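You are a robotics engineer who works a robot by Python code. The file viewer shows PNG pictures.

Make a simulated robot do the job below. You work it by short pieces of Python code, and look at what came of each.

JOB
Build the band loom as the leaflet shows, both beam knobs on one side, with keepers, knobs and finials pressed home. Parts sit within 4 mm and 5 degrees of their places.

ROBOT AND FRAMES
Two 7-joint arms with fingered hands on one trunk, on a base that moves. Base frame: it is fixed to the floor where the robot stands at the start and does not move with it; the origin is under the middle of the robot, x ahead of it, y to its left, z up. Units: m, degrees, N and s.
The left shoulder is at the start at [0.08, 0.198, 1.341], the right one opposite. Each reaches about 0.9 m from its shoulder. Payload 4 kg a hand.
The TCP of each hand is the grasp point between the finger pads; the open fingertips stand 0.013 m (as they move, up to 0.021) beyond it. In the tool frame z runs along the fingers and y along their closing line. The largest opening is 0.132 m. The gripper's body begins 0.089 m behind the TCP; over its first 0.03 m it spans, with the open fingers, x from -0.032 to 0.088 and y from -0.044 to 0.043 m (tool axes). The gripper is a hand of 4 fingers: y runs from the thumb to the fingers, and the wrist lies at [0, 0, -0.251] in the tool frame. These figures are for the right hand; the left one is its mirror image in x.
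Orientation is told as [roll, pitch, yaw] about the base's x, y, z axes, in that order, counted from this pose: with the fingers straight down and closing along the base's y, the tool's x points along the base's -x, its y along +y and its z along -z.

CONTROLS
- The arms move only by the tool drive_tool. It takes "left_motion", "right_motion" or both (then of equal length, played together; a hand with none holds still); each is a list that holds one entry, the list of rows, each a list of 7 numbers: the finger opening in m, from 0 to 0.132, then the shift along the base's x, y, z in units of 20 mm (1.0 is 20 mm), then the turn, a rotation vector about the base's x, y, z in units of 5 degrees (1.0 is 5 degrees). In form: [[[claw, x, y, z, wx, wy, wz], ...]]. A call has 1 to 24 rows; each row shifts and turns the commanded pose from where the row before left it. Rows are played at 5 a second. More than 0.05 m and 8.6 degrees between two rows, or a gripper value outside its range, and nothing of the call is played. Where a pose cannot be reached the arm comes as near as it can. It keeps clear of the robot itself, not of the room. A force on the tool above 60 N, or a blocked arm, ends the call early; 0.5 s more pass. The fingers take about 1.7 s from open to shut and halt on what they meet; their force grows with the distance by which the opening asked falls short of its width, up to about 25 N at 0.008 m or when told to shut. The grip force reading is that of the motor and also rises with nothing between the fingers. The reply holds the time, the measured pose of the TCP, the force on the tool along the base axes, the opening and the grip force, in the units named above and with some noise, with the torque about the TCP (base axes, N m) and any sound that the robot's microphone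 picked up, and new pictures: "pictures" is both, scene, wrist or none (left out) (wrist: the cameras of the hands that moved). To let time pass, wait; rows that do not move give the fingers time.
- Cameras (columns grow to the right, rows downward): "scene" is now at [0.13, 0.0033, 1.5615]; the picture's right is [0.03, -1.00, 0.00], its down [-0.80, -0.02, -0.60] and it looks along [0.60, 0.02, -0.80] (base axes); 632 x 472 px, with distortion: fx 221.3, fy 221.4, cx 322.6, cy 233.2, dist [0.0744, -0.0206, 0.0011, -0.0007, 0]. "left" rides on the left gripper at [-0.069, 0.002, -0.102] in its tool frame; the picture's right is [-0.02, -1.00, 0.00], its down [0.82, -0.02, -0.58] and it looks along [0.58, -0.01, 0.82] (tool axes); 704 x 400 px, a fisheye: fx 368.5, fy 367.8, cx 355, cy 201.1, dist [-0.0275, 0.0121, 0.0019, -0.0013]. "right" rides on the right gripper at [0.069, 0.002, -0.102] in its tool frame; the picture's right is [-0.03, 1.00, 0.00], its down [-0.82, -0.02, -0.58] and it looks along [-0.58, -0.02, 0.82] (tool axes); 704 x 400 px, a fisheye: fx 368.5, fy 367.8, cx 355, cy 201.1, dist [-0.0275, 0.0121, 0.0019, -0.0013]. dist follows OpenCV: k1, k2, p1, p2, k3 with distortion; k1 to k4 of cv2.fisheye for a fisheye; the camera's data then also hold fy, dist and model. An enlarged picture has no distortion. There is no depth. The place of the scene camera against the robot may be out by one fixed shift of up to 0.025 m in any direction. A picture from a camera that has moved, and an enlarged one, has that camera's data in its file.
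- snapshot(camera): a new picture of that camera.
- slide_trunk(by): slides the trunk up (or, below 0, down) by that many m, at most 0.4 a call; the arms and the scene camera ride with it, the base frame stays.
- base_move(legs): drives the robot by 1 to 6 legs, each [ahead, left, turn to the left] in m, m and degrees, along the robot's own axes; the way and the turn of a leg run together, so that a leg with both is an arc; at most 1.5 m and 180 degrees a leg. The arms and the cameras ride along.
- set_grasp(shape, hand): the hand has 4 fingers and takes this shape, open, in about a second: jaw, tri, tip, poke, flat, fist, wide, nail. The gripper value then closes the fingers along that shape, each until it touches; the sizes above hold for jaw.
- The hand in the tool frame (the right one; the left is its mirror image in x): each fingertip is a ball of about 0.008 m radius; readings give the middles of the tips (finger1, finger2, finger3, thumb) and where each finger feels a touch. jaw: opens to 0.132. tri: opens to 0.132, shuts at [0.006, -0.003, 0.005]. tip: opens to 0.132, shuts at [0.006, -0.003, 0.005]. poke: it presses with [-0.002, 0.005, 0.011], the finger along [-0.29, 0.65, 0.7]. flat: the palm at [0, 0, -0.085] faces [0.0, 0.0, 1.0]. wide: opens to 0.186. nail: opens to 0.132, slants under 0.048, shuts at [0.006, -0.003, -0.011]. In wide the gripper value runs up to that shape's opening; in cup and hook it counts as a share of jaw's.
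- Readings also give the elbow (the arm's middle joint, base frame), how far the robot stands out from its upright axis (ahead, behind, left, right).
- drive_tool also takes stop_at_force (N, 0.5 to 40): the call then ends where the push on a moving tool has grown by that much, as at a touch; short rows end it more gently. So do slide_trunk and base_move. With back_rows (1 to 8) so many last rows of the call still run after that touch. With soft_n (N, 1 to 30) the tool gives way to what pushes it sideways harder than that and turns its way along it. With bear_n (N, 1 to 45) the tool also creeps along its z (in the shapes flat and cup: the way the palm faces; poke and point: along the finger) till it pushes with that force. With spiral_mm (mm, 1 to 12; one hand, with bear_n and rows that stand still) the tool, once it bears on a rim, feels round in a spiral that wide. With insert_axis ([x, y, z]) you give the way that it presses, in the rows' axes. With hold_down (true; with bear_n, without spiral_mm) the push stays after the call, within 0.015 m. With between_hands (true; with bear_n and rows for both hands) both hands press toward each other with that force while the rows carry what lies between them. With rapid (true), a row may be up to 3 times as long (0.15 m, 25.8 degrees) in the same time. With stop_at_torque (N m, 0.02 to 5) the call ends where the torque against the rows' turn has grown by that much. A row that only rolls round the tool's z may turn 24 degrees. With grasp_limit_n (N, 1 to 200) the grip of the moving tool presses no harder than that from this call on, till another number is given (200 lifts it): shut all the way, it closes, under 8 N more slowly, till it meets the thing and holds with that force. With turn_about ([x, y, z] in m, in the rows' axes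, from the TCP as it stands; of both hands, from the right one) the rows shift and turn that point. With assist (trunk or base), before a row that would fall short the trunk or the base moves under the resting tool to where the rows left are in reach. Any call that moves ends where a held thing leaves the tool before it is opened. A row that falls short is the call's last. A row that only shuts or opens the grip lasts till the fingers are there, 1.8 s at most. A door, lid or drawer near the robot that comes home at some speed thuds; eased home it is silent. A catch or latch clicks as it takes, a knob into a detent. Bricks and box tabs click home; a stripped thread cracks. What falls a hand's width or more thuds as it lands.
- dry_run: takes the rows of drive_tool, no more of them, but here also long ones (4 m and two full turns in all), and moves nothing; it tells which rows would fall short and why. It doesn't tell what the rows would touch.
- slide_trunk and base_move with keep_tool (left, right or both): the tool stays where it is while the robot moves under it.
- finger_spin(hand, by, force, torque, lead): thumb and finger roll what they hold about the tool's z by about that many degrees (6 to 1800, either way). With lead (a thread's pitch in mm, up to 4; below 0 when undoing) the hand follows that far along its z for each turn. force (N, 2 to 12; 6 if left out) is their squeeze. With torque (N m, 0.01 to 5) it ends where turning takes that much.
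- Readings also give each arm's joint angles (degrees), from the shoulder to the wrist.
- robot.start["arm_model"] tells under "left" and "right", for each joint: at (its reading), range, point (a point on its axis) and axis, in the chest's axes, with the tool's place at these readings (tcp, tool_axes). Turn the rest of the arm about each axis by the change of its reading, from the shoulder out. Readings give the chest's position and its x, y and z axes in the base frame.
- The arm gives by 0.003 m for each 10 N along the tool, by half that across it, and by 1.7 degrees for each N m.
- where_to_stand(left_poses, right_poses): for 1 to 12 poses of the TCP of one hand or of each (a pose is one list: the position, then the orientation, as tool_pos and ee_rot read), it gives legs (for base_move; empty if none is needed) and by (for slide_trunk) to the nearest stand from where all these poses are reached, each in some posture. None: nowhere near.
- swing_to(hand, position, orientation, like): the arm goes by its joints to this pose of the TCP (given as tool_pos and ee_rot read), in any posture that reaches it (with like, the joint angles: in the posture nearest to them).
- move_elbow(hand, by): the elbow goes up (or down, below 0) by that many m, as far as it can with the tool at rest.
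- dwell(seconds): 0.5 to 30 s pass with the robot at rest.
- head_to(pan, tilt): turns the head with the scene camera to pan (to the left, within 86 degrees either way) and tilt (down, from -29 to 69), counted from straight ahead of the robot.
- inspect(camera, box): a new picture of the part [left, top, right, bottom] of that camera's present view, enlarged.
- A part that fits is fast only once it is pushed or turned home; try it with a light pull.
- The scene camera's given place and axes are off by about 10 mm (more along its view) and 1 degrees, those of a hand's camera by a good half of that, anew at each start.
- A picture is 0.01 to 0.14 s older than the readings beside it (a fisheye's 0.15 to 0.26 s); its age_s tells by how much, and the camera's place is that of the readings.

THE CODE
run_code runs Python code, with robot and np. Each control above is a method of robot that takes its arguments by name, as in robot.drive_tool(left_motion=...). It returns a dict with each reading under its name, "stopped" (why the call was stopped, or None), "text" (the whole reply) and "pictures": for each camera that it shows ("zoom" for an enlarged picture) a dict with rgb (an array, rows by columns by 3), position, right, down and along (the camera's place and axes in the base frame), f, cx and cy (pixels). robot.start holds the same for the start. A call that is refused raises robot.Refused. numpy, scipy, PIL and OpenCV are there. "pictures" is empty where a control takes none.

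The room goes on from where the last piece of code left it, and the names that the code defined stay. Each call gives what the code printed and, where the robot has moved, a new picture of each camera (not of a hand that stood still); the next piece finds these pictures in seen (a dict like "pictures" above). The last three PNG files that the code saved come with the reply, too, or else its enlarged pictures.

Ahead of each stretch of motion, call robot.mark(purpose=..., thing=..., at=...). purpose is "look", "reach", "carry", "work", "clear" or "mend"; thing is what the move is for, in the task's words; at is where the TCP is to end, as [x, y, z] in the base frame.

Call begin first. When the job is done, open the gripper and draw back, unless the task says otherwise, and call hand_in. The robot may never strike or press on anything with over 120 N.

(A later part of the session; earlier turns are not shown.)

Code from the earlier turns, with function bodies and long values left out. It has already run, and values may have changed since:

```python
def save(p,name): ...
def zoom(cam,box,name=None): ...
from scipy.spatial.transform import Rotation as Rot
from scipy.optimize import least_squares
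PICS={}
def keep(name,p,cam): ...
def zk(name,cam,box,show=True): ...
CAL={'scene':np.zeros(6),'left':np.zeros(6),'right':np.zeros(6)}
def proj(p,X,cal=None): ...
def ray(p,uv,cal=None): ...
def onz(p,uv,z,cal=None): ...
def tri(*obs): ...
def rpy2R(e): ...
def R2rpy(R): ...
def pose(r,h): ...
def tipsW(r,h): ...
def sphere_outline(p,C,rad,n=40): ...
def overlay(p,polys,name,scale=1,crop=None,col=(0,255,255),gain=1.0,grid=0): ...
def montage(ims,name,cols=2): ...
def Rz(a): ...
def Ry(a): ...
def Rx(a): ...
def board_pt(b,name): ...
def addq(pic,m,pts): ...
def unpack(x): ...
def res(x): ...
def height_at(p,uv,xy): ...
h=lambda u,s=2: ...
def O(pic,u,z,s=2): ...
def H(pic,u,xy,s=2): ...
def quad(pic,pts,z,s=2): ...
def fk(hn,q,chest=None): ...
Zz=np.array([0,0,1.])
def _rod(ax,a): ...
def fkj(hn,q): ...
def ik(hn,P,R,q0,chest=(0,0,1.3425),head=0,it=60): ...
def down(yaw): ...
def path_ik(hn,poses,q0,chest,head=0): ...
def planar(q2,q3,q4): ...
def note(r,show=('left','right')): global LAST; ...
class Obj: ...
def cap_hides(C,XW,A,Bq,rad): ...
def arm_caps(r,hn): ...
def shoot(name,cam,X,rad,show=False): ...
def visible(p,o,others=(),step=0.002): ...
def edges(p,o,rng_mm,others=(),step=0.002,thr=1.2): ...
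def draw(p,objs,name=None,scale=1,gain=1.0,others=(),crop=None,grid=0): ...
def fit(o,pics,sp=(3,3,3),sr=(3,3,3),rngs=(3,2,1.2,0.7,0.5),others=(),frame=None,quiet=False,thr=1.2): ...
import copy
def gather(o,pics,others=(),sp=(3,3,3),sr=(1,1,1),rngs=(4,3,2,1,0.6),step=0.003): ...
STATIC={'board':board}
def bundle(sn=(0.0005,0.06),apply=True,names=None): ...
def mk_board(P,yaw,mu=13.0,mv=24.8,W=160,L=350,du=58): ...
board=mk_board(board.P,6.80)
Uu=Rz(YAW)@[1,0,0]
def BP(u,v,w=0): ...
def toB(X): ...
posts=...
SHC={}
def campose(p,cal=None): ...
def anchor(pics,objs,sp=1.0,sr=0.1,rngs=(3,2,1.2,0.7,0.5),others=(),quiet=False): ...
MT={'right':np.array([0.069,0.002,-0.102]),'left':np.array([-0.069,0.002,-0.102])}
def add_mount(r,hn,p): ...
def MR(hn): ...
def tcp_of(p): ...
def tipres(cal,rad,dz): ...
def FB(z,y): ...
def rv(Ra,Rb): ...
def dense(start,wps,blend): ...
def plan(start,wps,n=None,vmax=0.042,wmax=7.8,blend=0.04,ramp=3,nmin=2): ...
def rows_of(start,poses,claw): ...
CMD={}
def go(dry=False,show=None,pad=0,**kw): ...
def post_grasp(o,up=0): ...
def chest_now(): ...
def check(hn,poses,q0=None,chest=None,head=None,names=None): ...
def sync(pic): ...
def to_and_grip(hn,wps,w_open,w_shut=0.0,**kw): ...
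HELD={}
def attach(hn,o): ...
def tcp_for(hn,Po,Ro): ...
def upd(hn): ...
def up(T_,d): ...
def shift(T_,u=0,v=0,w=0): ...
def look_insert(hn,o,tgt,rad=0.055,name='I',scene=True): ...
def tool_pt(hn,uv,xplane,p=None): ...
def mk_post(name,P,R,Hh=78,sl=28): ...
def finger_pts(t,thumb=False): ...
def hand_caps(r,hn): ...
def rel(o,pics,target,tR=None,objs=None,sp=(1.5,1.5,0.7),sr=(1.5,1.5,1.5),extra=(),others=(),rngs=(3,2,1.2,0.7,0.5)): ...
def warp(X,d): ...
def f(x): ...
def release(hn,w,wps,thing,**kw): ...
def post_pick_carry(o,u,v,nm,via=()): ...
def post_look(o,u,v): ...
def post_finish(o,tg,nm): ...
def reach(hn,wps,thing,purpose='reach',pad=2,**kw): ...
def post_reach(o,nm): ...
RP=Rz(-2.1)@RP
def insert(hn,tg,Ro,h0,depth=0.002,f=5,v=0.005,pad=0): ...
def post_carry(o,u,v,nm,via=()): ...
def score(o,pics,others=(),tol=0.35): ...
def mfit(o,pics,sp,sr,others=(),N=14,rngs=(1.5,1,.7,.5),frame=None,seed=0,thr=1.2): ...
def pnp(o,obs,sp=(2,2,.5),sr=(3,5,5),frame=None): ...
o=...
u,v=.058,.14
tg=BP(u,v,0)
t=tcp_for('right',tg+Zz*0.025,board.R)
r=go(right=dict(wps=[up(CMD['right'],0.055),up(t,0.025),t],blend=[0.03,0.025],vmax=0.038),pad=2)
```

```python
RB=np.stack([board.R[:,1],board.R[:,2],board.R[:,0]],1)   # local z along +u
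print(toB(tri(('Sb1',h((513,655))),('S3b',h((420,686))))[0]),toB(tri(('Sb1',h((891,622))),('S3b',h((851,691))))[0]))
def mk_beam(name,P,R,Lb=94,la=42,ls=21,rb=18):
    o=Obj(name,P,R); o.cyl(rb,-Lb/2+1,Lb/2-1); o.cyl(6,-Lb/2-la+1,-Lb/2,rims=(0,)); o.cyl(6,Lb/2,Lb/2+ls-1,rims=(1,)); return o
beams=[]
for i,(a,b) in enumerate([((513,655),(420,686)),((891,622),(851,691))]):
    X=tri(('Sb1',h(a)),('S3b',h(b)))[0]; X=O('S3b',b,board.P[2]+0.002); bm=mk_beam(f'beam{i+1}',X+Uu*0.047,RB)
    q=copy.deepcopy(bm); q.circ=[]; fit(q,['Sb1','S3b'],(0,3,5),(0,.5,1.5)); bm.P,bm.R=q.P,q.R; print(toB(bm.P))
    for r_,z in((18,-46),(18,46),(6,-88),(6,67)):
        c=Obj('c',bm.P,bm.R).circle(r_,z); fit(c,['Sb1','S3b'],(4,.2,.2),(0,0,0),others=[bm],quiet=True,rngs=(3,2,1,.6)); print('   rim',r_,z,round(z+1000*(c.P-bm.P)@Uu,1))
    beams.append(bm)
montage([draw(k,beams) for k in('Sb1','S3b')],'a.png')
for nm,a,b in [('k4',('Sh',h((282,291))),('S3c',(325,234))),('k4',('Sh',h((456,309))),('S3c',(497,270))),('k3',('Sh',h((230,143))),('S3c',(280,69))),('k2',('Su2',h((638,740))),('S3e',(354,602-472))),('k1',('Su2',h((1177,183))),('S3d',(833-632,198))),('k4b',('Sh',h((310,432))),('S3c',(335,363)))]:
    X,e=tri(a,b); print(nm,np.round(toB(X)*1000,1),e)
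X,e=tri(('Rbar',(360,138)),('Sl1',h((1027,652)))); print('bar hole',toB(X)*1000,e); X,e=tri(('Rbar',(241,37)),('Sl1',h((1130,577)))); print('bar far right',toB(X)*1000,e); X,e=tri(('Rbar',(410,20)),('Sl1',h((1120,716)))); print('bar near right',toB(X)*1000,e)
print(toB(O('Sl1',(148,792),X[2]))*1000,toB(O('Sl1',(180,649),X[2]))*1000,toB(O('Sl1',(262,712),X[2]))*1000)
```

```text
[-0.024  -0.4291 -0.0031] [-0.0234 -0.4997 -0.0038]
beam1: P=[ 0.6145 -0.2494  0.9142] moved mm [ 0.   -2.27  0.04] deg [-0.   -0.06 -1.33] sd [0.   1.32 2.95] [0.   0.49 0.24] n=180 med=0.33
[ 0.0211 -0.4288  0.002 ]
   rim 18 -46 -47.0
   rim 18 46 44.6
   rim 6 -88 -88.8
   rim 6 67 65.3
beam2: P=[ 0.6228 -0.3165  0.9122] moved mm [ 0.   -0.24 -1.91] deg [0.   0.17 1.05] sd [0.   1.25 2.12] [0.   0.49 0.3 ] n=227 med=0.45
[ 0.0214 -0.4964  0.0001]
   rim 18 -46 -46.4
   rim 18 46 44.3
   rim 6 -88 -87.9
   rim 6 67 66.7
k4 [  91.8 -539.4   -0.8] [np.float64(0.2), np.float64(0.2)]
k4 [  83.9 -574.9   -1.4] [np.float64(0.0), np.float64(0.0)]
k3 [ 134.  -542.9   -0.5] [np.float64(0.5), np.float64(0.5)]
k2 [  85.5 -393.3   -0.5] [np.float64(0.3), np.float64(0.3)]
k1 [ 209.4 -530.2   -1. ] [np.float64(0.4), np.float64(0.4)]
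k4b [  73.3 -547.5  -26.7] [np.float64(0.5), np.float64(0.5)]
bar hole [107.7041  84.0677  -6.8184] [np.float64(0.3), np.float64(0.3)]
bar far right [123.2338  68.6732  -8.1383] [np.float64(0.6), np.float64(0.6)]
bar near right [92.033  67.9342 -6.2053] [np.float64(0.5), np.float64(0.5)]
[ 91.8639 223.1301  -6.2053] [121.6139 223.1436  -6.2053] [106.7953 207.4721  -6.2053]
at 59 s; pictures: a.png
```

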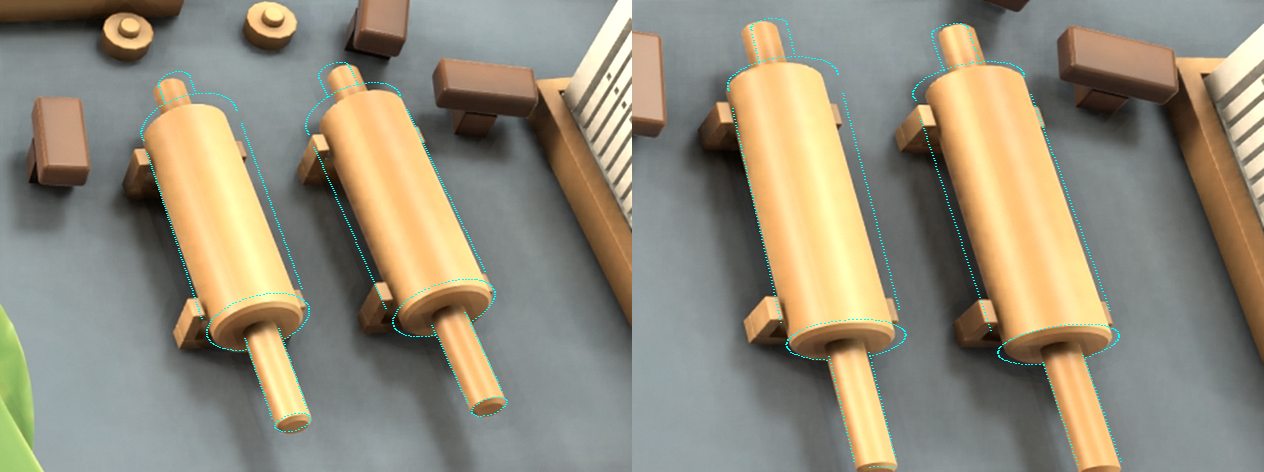

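```python
o.P=tg.copy(); o.R=board.R.copy()
beams=[]
for i,b in enumerate([(420,686),(851,691)]):
    X=O('S3b',b,board.P[2]-0.002); bm=mk_beam(f'beam{i+1}',X+Uu*0.047,RB,rb=16); fit(bm,['S3b'],(2,2,.3),(0,.3,1)); print(toB(bm.P)); beams.append(bm)
RD=FB((0,0,-1),(0,1,0))
def beam_grasp(b,upw=0): return (b.P-Uu*0.002+Zz*(0.004+upw),RD)
release('right',0.046,[shift(CMD['right'],w=0.06)],'fourth post',vmax=0.03,ramp=2)
t=beam_grasp(beams[0],0.05)
mid=(BP(0.03,-0.30,0.125),Rot.from_rotvec(rv(RD,RP)*0.15).as_matrix()@RD)
go(dry=True,right=dict(wps=[mid,t],blend=0.08))
reach('right',[mid,t],'first beam',blend=0.08,vmax=0.046)
b=beams[0]; shoot('Bh','right',b.P,0.06); shoot('Bh2','right',b.P-Uu*0.06,0.045)
montage([draw('Bh',beams),draw('Bh2',beams)],'a.png')
```

```text
beam1: P=[ 0.6155 -0.2492  0.9101] moved mm [-0.51 -0.29 -0.  ] deg [-0.    0.41 -0.14] sd [0.16 0.14 0.29] [0.   0.18 0.09] n=234 med=0.09
[ 0.0221 -0.4287 -0.002 ]
beam2: P=[ 0.624  -0.3187  0.9101] moved mm [-0.67 -0.33 -0.05] deg [-0.    0.4  -0.16] sd [0.16 0.17 0.29] [0.   0.17 0.1 ] n=231 med=0.05
[ 0.0222 -0.4987 -0.0021]
t=61.1 stopped=None
 right: P=[0.5872, 0.3189, 1.0258] rot=[0.7, -18.5, 97.4] F=[0.3, -0.2, 1.4] T=[-0.02, 0.0, 0.01] w=0.0463 g=0.1 q=[-43.2, 25.4, 38.5, 45.0, 153.9, 118.7, 5.2]
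  right joints allow a turn about the tool's z of: [170.0, -180.0]
  right in board mm [ 61.4 138.8 113.7] minus aim mm [ 1.3 -0.9  1.2] deg [-0.12 -0.16  0.04]
right rows 17 worst 0.1 end q [ 19. -23.  65.  69. 122. 145.  14.]
every row is in reach
right fingertips at the last pose, as now bent (base frame): [[0.591, -0.221, 0.96], [0.627, -0.217, 0.96], [0.634, -0.278, 0.96], [0.598, -0.283, 0.96]]
t=65.6 stopped=None
 right: P=[0.6121, -0.2509, 0.9662] rot=[-0.2, 0.0, 7.0] F=[0.4, -0.3, 0.0] T=[0.01, 0.04, 0.0] w=0.0463 g=0.0 q=[18.8, -24.1, 64.7, 68.5, 126.1, 139.8, 16.9]
  left_mean force: [-0.45, 0.11, -0.15]
  right_mean force: [-0.3, -0.35, -0.01]
  right joints allow a turn about the tool's z of: [170.0, -200.0]
  right in board mm [  18.5 -430.    54.1] minus aim mm [-1.6 -1.3  2.1] deg [-0.2  -0.    0.19]
at 66 s; pictures: scene, right, a.png
```

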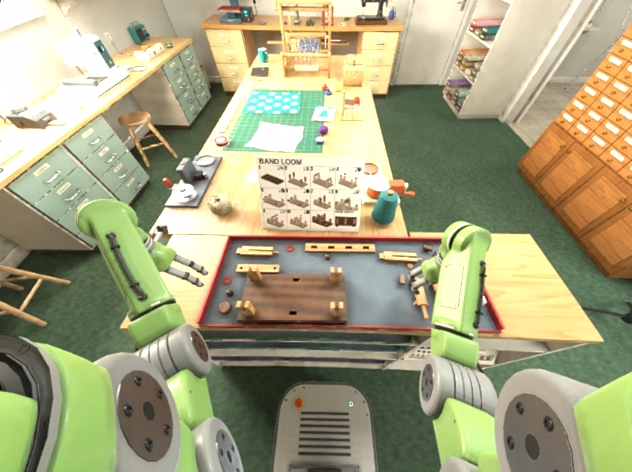

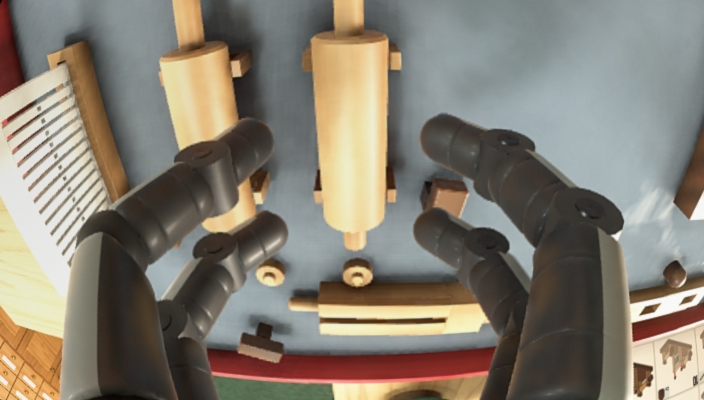

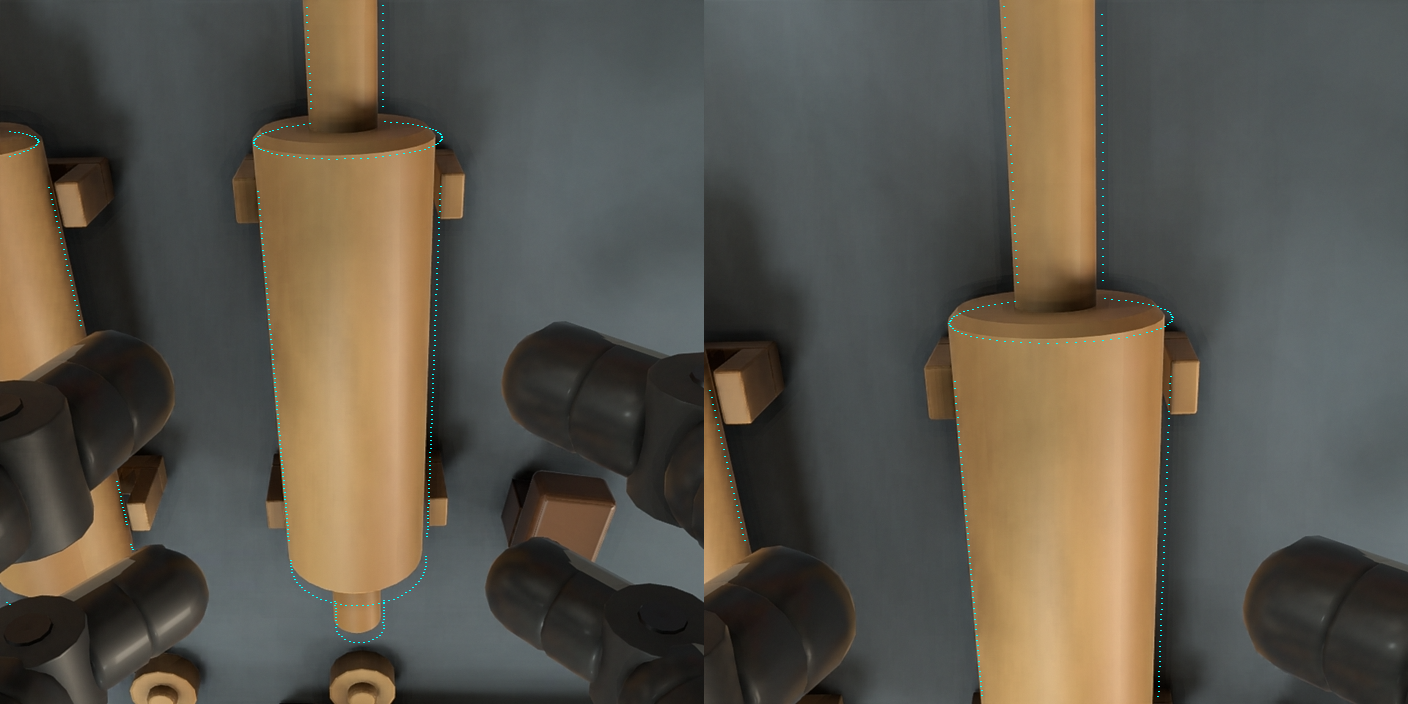

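```python
def joint(o,groups,warp,nd,sd,sp=(3,3,3),sr=(1,1,1),others=(),sn=(0.9,0.08),rngs=(3,2,1.2,.7),remake=None,frame=None):
    """fit pose + dims (mm) + per-shot camera noise; warp(X,d) edits local points; remake(d_total) rebuilds the model"""
    F=board.R if frame is None else frame; tot=np.zeros(nd); P0,R0_=o.P.copy(),o.R.copy(); shots=[PICS[g[0]]['shot'] for g in groups]; base={s:np.array(SHC.get(s,np.zeros(6))) for s in shots}
    sg=np.r_[np.array(sp)/1000,np.radians(sr),np.array(sd)/1000]+1e-9; ns=np.r_[[sn[0]/1000]*3,[np.radians(sn[1])]*3]; x=np.zeros(6+nd+6*len(groups)); n0=6+nd
    for rg in rngs:
        E=[(gi,PICS[k])+edges(PICS[k],o,rg,[q for q in others if q is not o]) for gi,g in enumerate(groups) for k in g]; E=[e for e in E if len(e[2])]
        def f(x):
            y=x[:n0]*sg; P=P0+F@y[:3]; R=Rot.from_rotvec(F@y[3:6]).as_matrix()@R0_; out=[]
            for gi,p,X,uv,n,ppm in E:
                c={p['cam']:CAL[p['cam']]+base[shots[gi]]+x[n0+6*gi:n0+6*gi+6]*ns}; out.append(((proj(p,P+warp(X,y[6:]-tot)@R.T,c)-uv)*n).sum(1)/ppm)
            rr=np.concatenate(out); k=max(.15,rg/4); f.m=np.median(abs(rr)); return np.r_[np.sign(rr)*np.sqrt(np.log1p((rr/k)**2))*k/0.4,x]
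        x=least_squares(f,x).x; f(x); y=x[:n0]*sg; o.P=P0+F@y[:3]; o.R=Rot.from_rotvec(F@y[3:6]).as_matrix()@R0_; tot=y[6:].copy()
        if remake: q=remake(tot*1000); o.boxes,o.cyls,o.segs,o.circ,o.sil=q.boxes,q.cyls,q.segs,q.circ,q.sil
        for gi,s_ in enumerate(shots): SHC[s_]=base[s_]+x[n0+6*gi:n0+6*gi+6]*ns
    print(o.name,'at',np.round(toB(o.P)*1000,2),'rot',np.round(np.degrees(y[3:6]),2),'dims',np.round(tot*1000,2),'med',round(f.m,2),'shots',[np.round(x[n0+6*gi:n0+6*gi+3]*sn[0],1) for gi in range(len(groups))]); return tot*1000
def wb(X,d):
    X=X.copy(); r_=np.hypot(X[:,0],X[:,1]); big=r_>0.01; X[big,:2]*=(1+d[0]/r_[big])[:,None]; X[big,2]*=1+d[1]/0.092; X[~big&(X[:,2]>0),2]+=d[3]+d[1]/2; X[~big&(X[:,2]<0),2]-=d[2]+d[1]/2; return X
sv={k:v.copy() for k,v in SHC.items()}
dB=joint(b,[['Bh','Bh2'],['S3b'],['Sb1']],wb,4,(.7,2,2,2),sr=(0,.5,1),others=beams,sn=(1.0,.08),remake=lambda d:mk_beam('b',0*Zz,np.eye(3),94+d[1],42+d[2],21+d[3],16+d[0]))
montage([draw('Bh',[b]),draw('S3b',[b])],'a.png')
print(np.round((tcp_of('Bh')[0]-CMD['right'][0])@board.R*1000,2))
```

```text
beam1 at [  22.54 -429.55   -5.28] rot [ 0.   -0.02  0.01] dims [ 0.09 -0.14 -1.    0.66] med 0.05 shots [array([-0.1,  0.9, -0.9]), array([-0. ,  0.5,  0.3]), array([-0.2,  0.3,  0.2])]
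[-1.93 -1.7   1.82]
at 66 s; pictures: a.png
```

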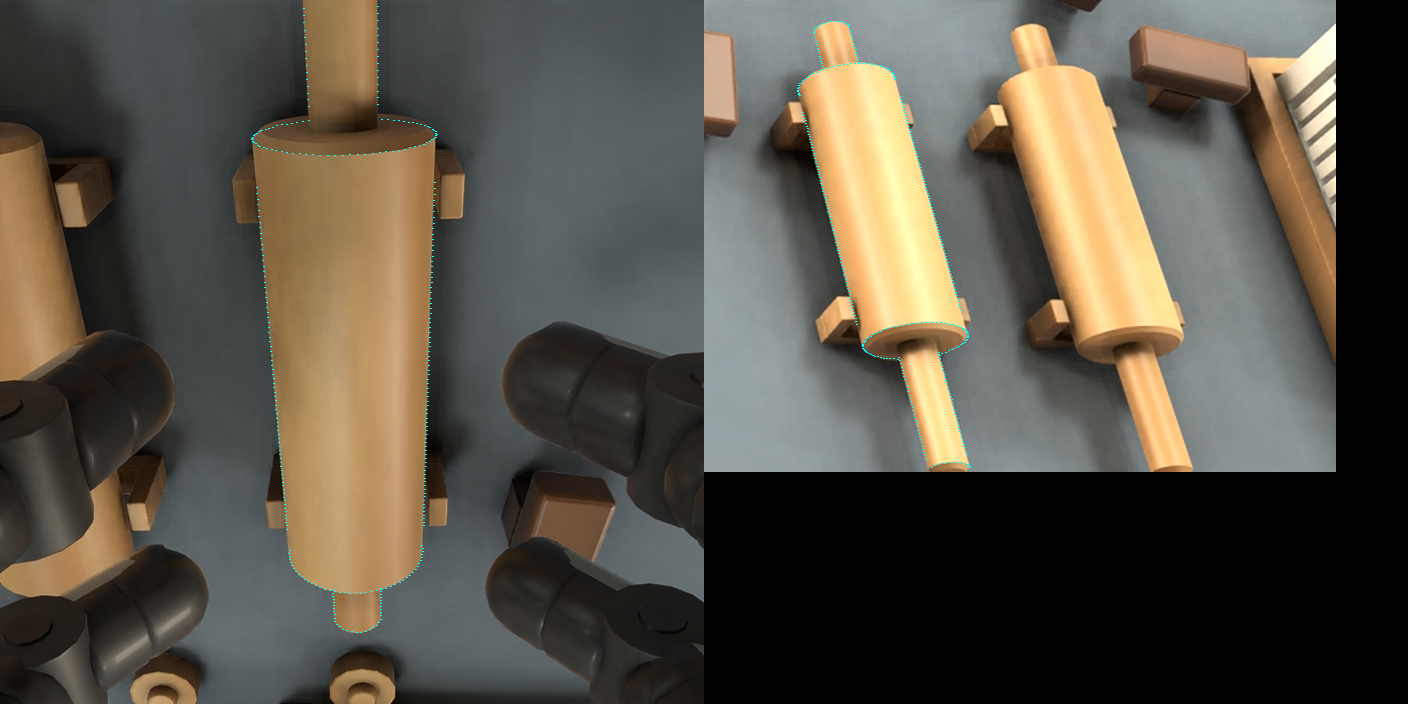

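```python
sync('Bh')
shoot('Rk1','right',BP(.205,-.512,-.01),0.04); shoot('Rk2','right',BP(.07,-.385,-.01),0.035); shoot('RuR','right',BP(.16,-.40,-.01),0.09); shoot('Rhd','right',BP(.02,-.588,.02),0.075); shoot('Bh3','right',beams[1].P,0.06)
b2=beams[1]; q=mk_beam('beam2',BP(0.0225,-0.4995,-0.0053),b.R,94,41,21.6,16); b2.__dict__.update(q.__dict__); fit(b2,['Bh3','S3b'],(2,2,.3),(0,.3,1),others=beams); print(toB(b2.P))
t=beam_grasp(b); robot.mark(purpose='reach',thing='first beam',at=list(map(float,t[0])))
r=go(right=to_and_grip('right',[t],0.046,vmax=0.022,ramp=2))
assert len(r.get('right_touch',[]))>=4 and 0.026<r['right_gripper_width']<0.034
attach('right',b); tgb=BP(0,.14,0.056); t=tcp_for('right',tgb+Zz*0.036,RB)
robot.mark(purpose='carry',thing='first beam',at=list(map(float,t[0]-Zz*0.036)))
a=up(CMD['right'],0.125); r=go(right=dict(wps=[a,up(t,0.025),t],blend=[0.08,0.04],vmax=0.044),pad=2); upd('right')
shoot('Bh','right',b.P+Uu*0.005,0.06); shoot('Bh2','right',BP(-0.058,.14,0.078),0.04); shoot('Bh3','right',BP(0.058,.14,0.06),0.04)
montage([draw(k,[b,board]+posts) for k in('Bh','Bh2')],'a.png'); draw('Bh3',[b,board]+posts,'b.png')
```

```text
sync right true-cmd mm [-1.93 -1.7   1.82] deg [-0.22 -0.26  0.18]
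beam2: P=[ 0.6243 -0.3196  0.907 ] moved mm [ 0.01 -0.15  0.22] deg [ 0.    0.17 -0.16] sd [0.1  0.12 0.22] [0.   0.15 0.09] n=341 med=0.08
[ 0.0225 -0.4997 -0.0051]
t=68.4 stopped=None
 right: P=[0.6149, -0.2508, 0.9094] rot=[-0.2, 0.0, 7.0] F=[0.9, -0.5, 0.1] T=[0.01, -0.01, 0.0] w=0.0255 g=24.6 q=[18.4, -19.6, 53.1, 69.0, 133.8, 128.5, 25.2]
  left_mean force: [-0.03, 0.09, -0.07]
  right_mean force: [-0.05, -0.07, 0.2]
  right_touch: [[0.0183, 0.0159, 0.0039], [-0.0185, 0.0155, 0.003], [-0.018, -0.0142, 0.0046], [0.0192, -0.0147, 0.0037]]
  right joints allow a turn about the tool's z of: [150.0, -210.0]
  right in board mm [  21.3 -430.2   -2.7] minus aim mm [ 0.8 -0.6 -1.4] deg [-0.2  -0.    0.19]
Traceback (most recent call last):
  File "code47", line 7, in <module>
    assert len(r.get('right_touch',[]))>=4 and 0.026<r['right_gripper_width']<0.034
           ^^^^^^^^^^^^^^^^^^^^^^^^^^^^^^^^^^^^^^^^^^^^^^^^^^^^^^^^^^^^^^^^^^^^^^^^
AssertionError
at 68 s; pictures: scene, right, 190_zoom.png, 192_zoom.png, 194_zoom.png
```

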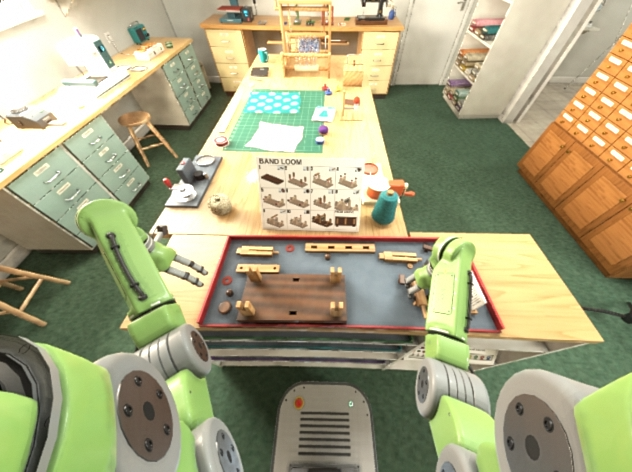

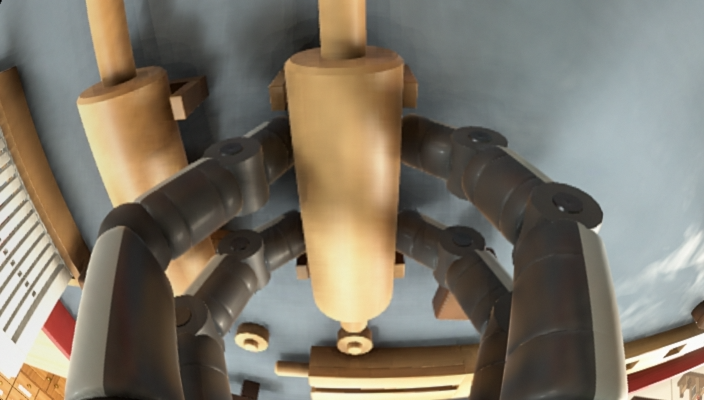

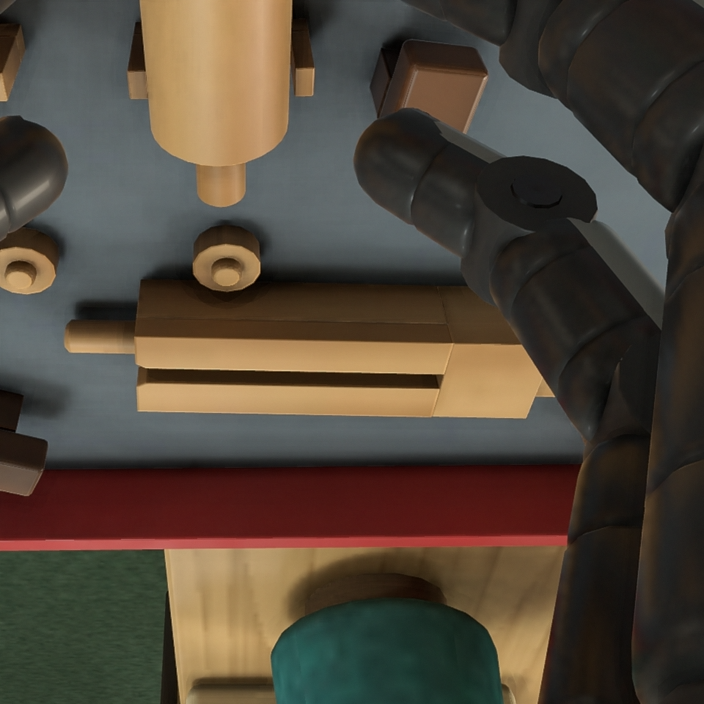

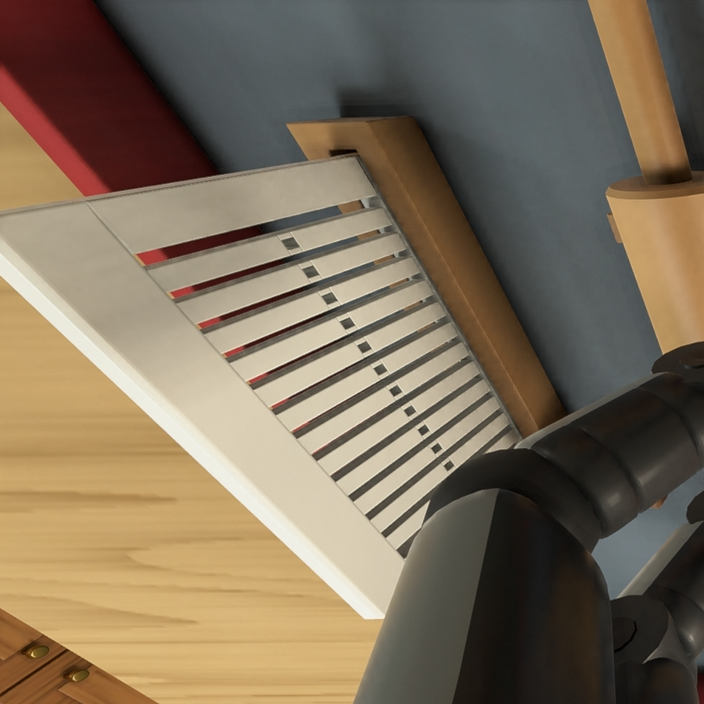

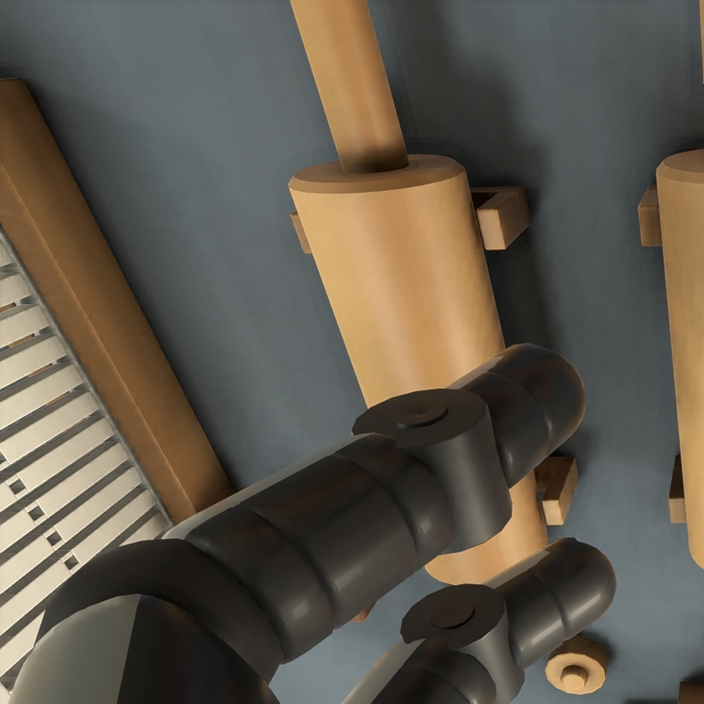

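```python
def inhand(hn,o,pics,sp,sr,N=10,others=(),rngs=(2,1.2,.7,.5),frame=None):
    """fit a held part with the picture's camera pose taken as that of the commanded hand"""
    p=PICS[pics[0]]; SHC[p['shot']]=np.zeros(6); P,R=CMD[hn]; Rn=R@MR(hn); Cn=P+R@MT[hn]; c=CAL[hn]; Ct=Cn+Rn@c[:3]; Rt=Rn@Rot.from_rotvec(c[3:]).as_matrix(); campose(p)
    SHC[p['shot']]=np.r_[p['_R'].T@(Ct-p['position']),Rot.from_matrix(p['_R'].T@Rt).as_rotvec()]-c
    mfit(o,pics,sp,sr,others=others,N=N,rngs=rngs,frame=frame); attach(hn,o)
b.P=b.P+Zz*0.003
shoot('Bh','right',b.P,0.06); inhand('right',b,['Bh'],(1,1,3),(0,1.5,1.5)); draw('Bh',[b],'c.png')
tgb=BP(0,.14,0.056)
def beam_R(b): return Rot.align_vectors([Uu],[b.R[:,2]])[0].as_matrix()@b.R
t=tcp_for('right',tgb+Zz*0.036,beam_R(b)); print(R2rpy(t[1]))
```

```text
score 0.824 mm [-1.07  0.37 -1.25] deg [ 0.   -0.24 -0.1 ]
   score 0.822 mm [-1.12  0.37 -1.2 ] deg [ 0.  -0.2 -0.1]
   score 0.772 mm [-1.1   0.37 -1.22] deg [ 0.   -0.23 -0.1 ]
 in hand mm [-0.93  0.37  2.25]
[-0.0003 -0.1483  7.0235]
at 68 s; pictures: c.png
```

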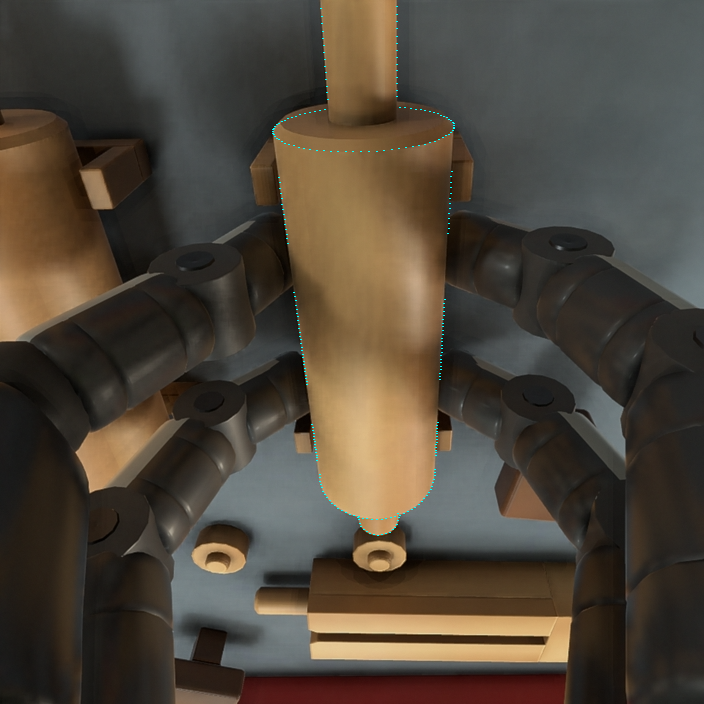

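```python
def beam_carry(b,v,nm,lift):
    tgb=BP(0,v,0.056); t=tcp_for('right',tgb+Zz*0.041,beam_R(b))
    robot.mark(purpose='carry',thing=nm,at=list(map(float,t[0]-Zz*0.041)))
    a=up(CMD['right'],lift); r=go(right=dict(wps=[a,up(t,0.022),t],blend=[0.07,0.035],vmax=0.044),pad=2); upd('right')
    shoot('Bh','right',b.P+Uu*0.005,0.06); shoot('Bh2','right',BP(-0.058,v,0.078),0.04); shoot('Bh3','right',BP(0.058,v,0.06),0.04); return tgb
tgb=beam_carry(b,.14,'first beam',0.125)
montage([draw(k,[b,board]+posts) for k in('Bh','Bh2')],'a.png'); draw('Bh3',[b,board]+posts,'b.png')
```

```text
t=73.5 stopped=None
 right: P=[0.5275, 0.313, 1.011] rot=[0.2, 0.3, 7.0] F=[-0.5, 0.5, -1.1] T=[0.01, 0.02, -0.03] w=0.0256 g=24.6 q=[-53.6, 33.5, 23.1, 48.6, 131.4, 132.8, 94.4]
  left_mean force: [-0.23, -0.03, 0.04]
  right_mean force: [-0.03, 0.16, -0.73]
  right_touch: [[0.018, 0.0159, 0.0034], [-0.0183, 0.0162, 0.0026], [-0.0177, -0.014, 0.0032], [0.0192, -0.0133, 0.0036]]
  right joints allow a turn about the tool's z of: [80.0, -270.0]
  right in board mm [  1.4 140.   98.9] minus aim mm [ 2.3  0.4 -0.4] deg [ 0.2   0.45 -0.02]
at 74 s; pictures: scene, right, a.png, b.png
```

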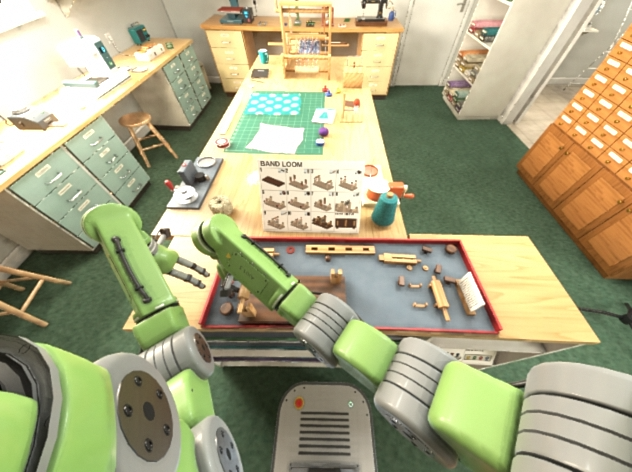

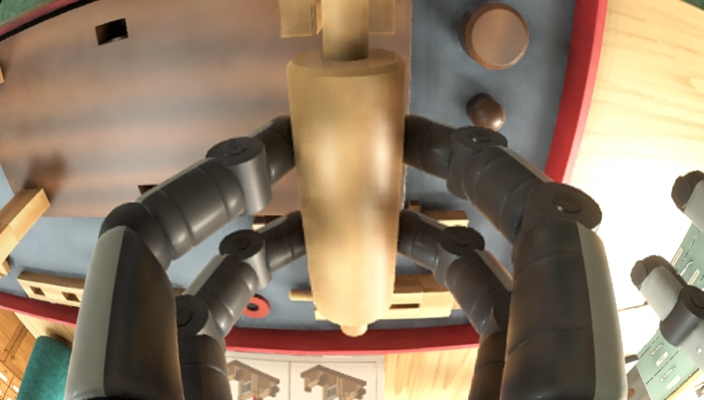

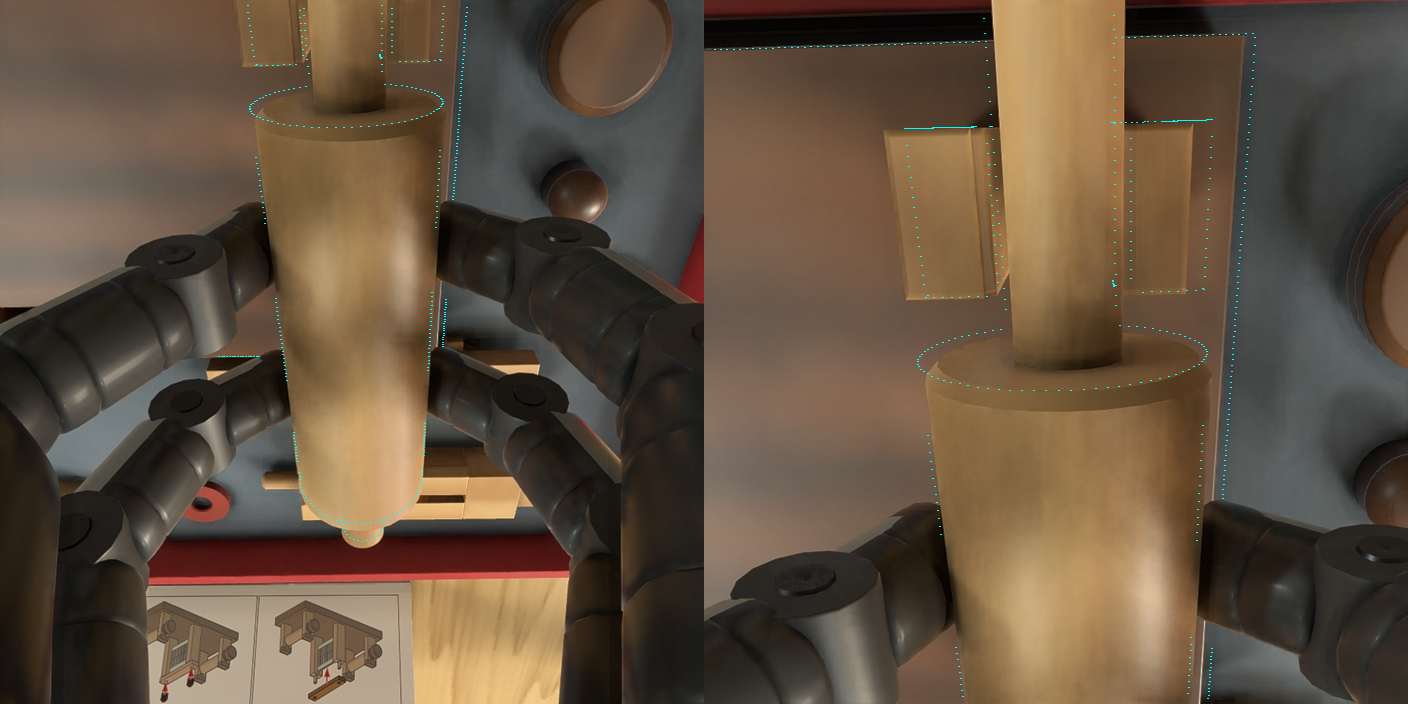

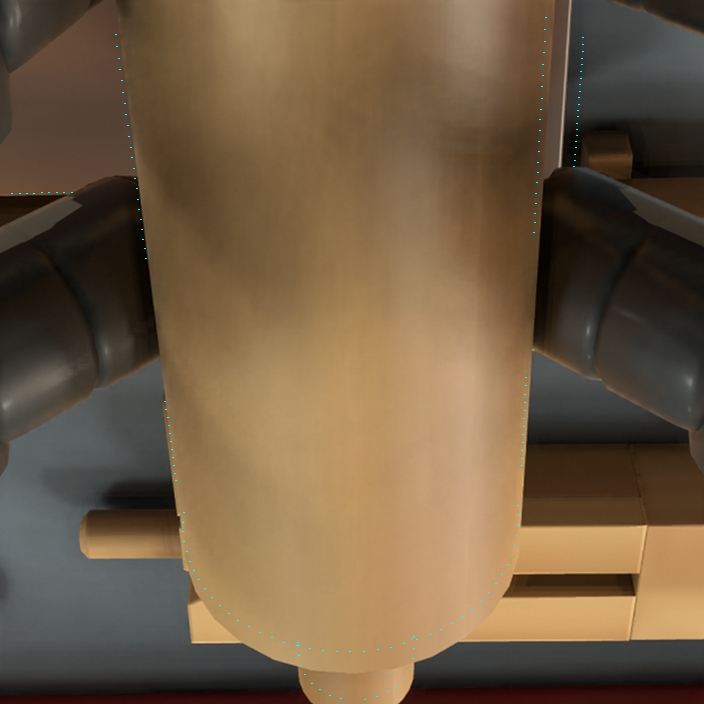

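```python
def beam_rel(b,v,tgb):
    shoot('Bh4','right',BP(-0.03,0,0),0.06)
    anchor(['Bh','Bh2','Bh4'],[board]+posts,others=[b],rngs=(3.5,3,2,1.2,.7,.5)); sync('Bh'); upd('right')
    mfit(b,['Bh','Bh2','Bh3'],(1,1,1),(0,1,1),others=[board]+posts,N=5); attach('right',b)
    print(np.round((b.P-tgb)@board.R*1000,2),np.round(b.R[:,2]@board.R,4))
    montage([draw(k,[b,board]+posts) for k in('Bh','Bh2')],'a.png')
beam_rel(b,.14,tgb)
```

```text
anchor ('right', 73.5) board axes mm [-0.27  1.7  -0.51] deg [ 0.06 -0.03  0.12] n 486 med 0.08
 sync right true-cmd mm [ 1.26  1.89 -0.87] deg [0.26 0.38 0.06]
   score 0.726 mm [0.3  0.44 1.29] deg [ 0.   -0.47 -0.32]
   score 0.0 mm [0.34 0.44 1.22] deg [-0.   -0.53 -0.32]
   score -0.29 mm [0.34 0.44 1.23] deg [-0.   -0.52 -0.32]
 in hand mm [-1.22  0.81  0.96]
[ 1.54  2.34 41.41] [ 1.     -0.0047  0.0016]
at 74 s; pictures: a.png
```

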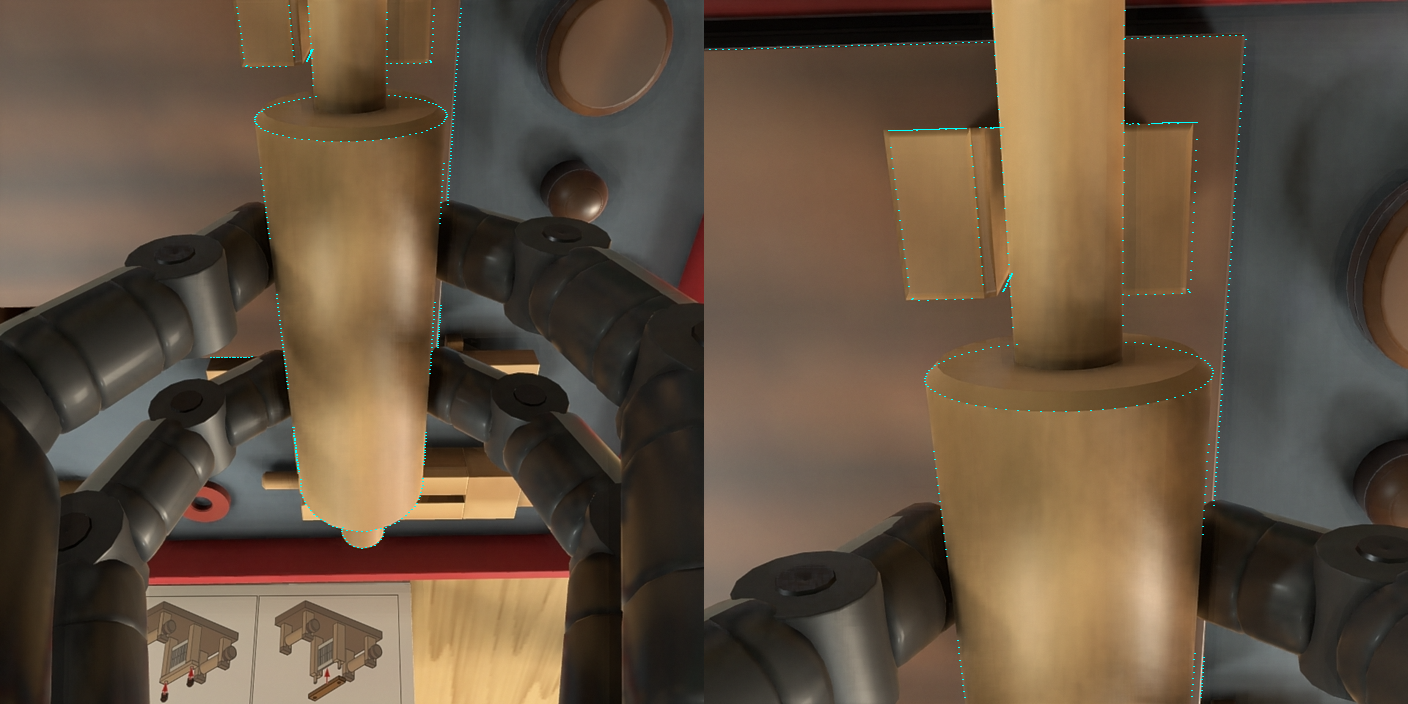

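```python
r=insert('right',tgb,beam_R(b),0.039,depth=0.003,f=4,pad=1)
shoot('Bh','right',b.P+Uu*0.005,0.06); shoot('Bh2','right',BP(-0.058,.14,0.078),0.04); shoot('Bh3','right',BP(0.058,.14,0.06),0.04)
montage([draw(k,[b,board]+posts) for k in('Bh','Bh2')],'a.png')
```

```text
t=76.5 stopped=stopped in row 12 (right hand): the force on the tool changed by as much as was asked; the commanded pose now lies on the row's line, as far along as the tool got
 right: P=[0.5247, 0.3134, 0.968] rot=[0.2, 0.3, 7.0] F=[1.0, -0.1, 0.4] T=[0.02, 0.0, 0.0] w=0.0257 g=24.6 q=[-53.8, 34.4, 17.0, 48.3, 137.1, 123.9, 100.3]
  right_touch: [[0.0189, 0.0165, 0.0029], [-0.018, 0.0153, 0.0027], [-0.0179, -0.0142, 0.0028], [0.0188, -0.0142, 0.0039]]
  right joints allow a turn about the tool's z of: [70.0, -280.0]
  stopped in row 12 (right hand): the force on the tool changed by as much as was asked; the commanded pose now lies on the row's line, as far along as the tool got
  right in board mm [ -1.4 140.7  55.9] minus aim mm [-0.1  1.5  1.9] deg [-0.06 -0.03 -0.35]
 left to go mm [-0.1  1.5 -1.1]
at 77 s; pictures: scene, right, a.png
```

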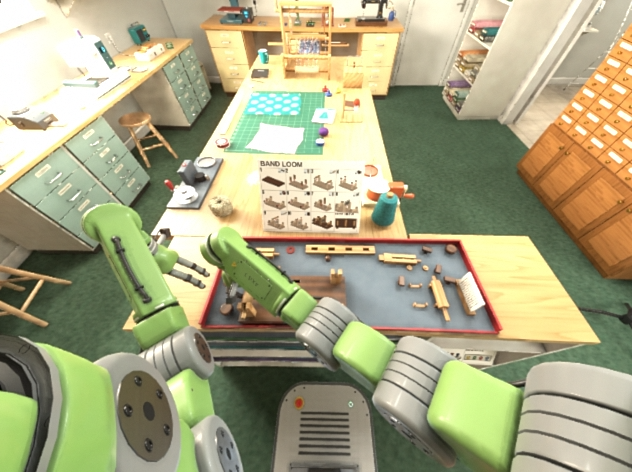

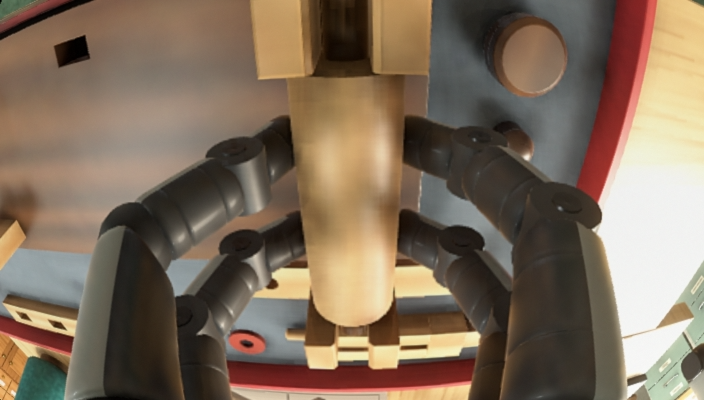

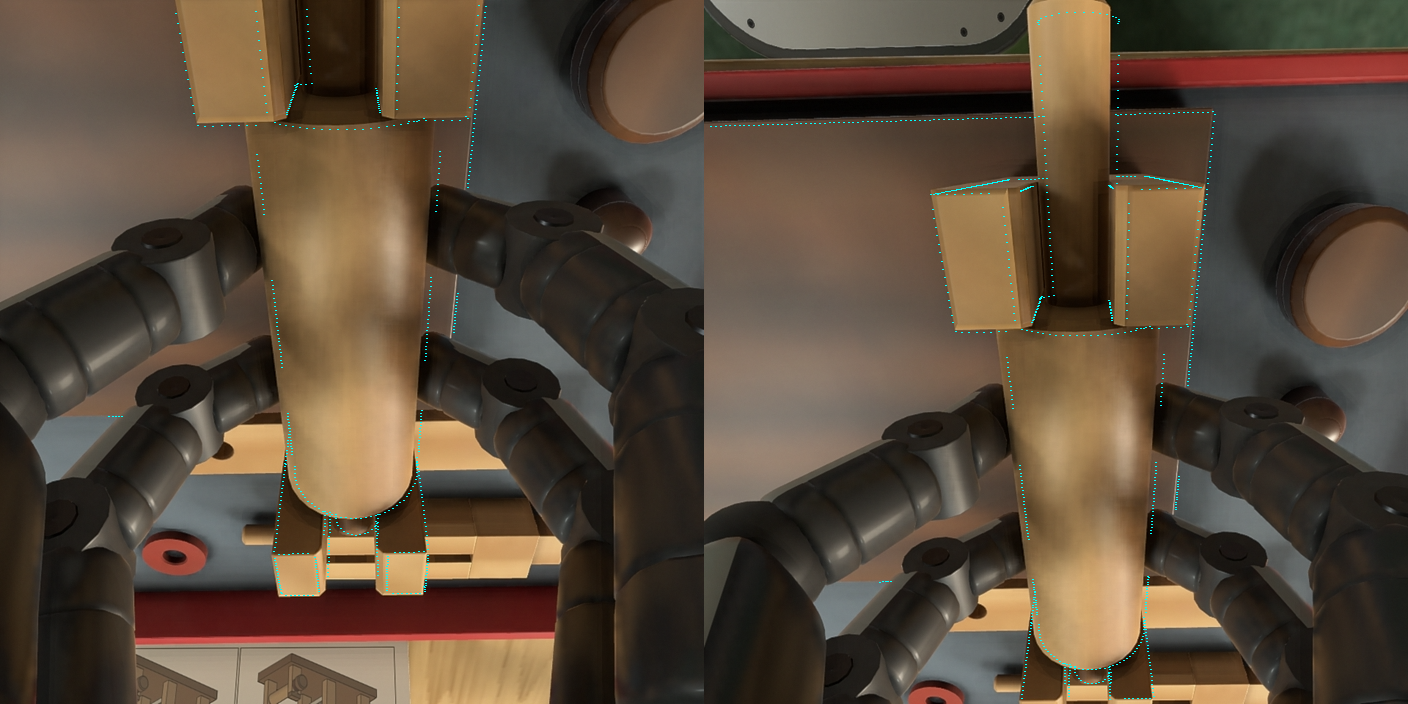

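```python
b.P=tgb.copy(); b.R=beam_R(b)
release('right',0.046,[shift(CMD['right'],w=0.06)],'first beam',vmax=0.03,ramp=2)
b=beams[1]; t=beam_grasp(b,0.05)
reach('right',[(BP(0.015,-0.33,0.125),RD),t],'second beam',blend=0.1,vmax=0.046)
shoot('Bh','right',b.P,0.06); anchor(['Bh'],[b],sp=1.2); sync('Bh'); 
shoot('Rk3','right',BP(.125,-.53,-.01),0.04); shoot('Rk4','right',BP(.08,-.555,-.01),0.04); shoot('Rkn','right',BP(.21,-.60,-.01),0.05); shoot('Rhd2','right',BP(.03,-.588,.04),0.075)
montage([draw('Bh',[b]),overlay('Rk3',[],None,grid=50),overlay('Rkn',[],None,grid=50),overlay('Rhd2',[],None,grid=50)],'a.png')
```

```text
t=78.9 stopped=None
 right: P=[0.5249, 0.3134, 1.0284] rot=[0.2, 0.3, 7.0] F=[-0.4, 0.0, 0.9] T=[0.01, 0.01, -0.01] w=0.0463 g=0.1 q=[-53.8, 33.0, 25.7, 48.8, 128.4, 137.2, 91.6]
  right joints allow a turn about the tool's z of: [80.0, -280.0]
  right in board mm [ -1.2 140.7 116.3] minus aim mm [ 0.2 -0.   0.4] deg [0. 0. 0.]
t=83.6 stopped=None
 right: P=[0.622, -0.3216, 0.9607] rot=[0.1, -0.1, 7.1] F=[0.6, -0.8, 0.4] T=[0.0, 0.0, -0.03] w=0.0463 g=0.0 q=[28.4, -14.6, 56.6, 64.4, 129.5, 135.3, 10.7]
  left_mean force: [0.29, -0.25, 0.02]
  right_mean force: [0.07, -0.31, -0.08]
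  right joints allow a turn about the tool's z of: [180.0, -190.0]
  right in board mm [  20.  -501.3   48.6] minus aim mm [-0.5 -1.7 -0.3] deg [ 0.1  -0.1   0.29]
anchor ('right', 83.6) board axes mm [ 1.   -1.15  0.09] deg [-0.02 -0.04 -0.1 ] n 189 med 0.05
 sync right true-cmd mm [-0.15 -2.37  0.26] deg [ 0.11 -0.02  0.  ]
at 84 s; pictures: scene, right, a.png
```

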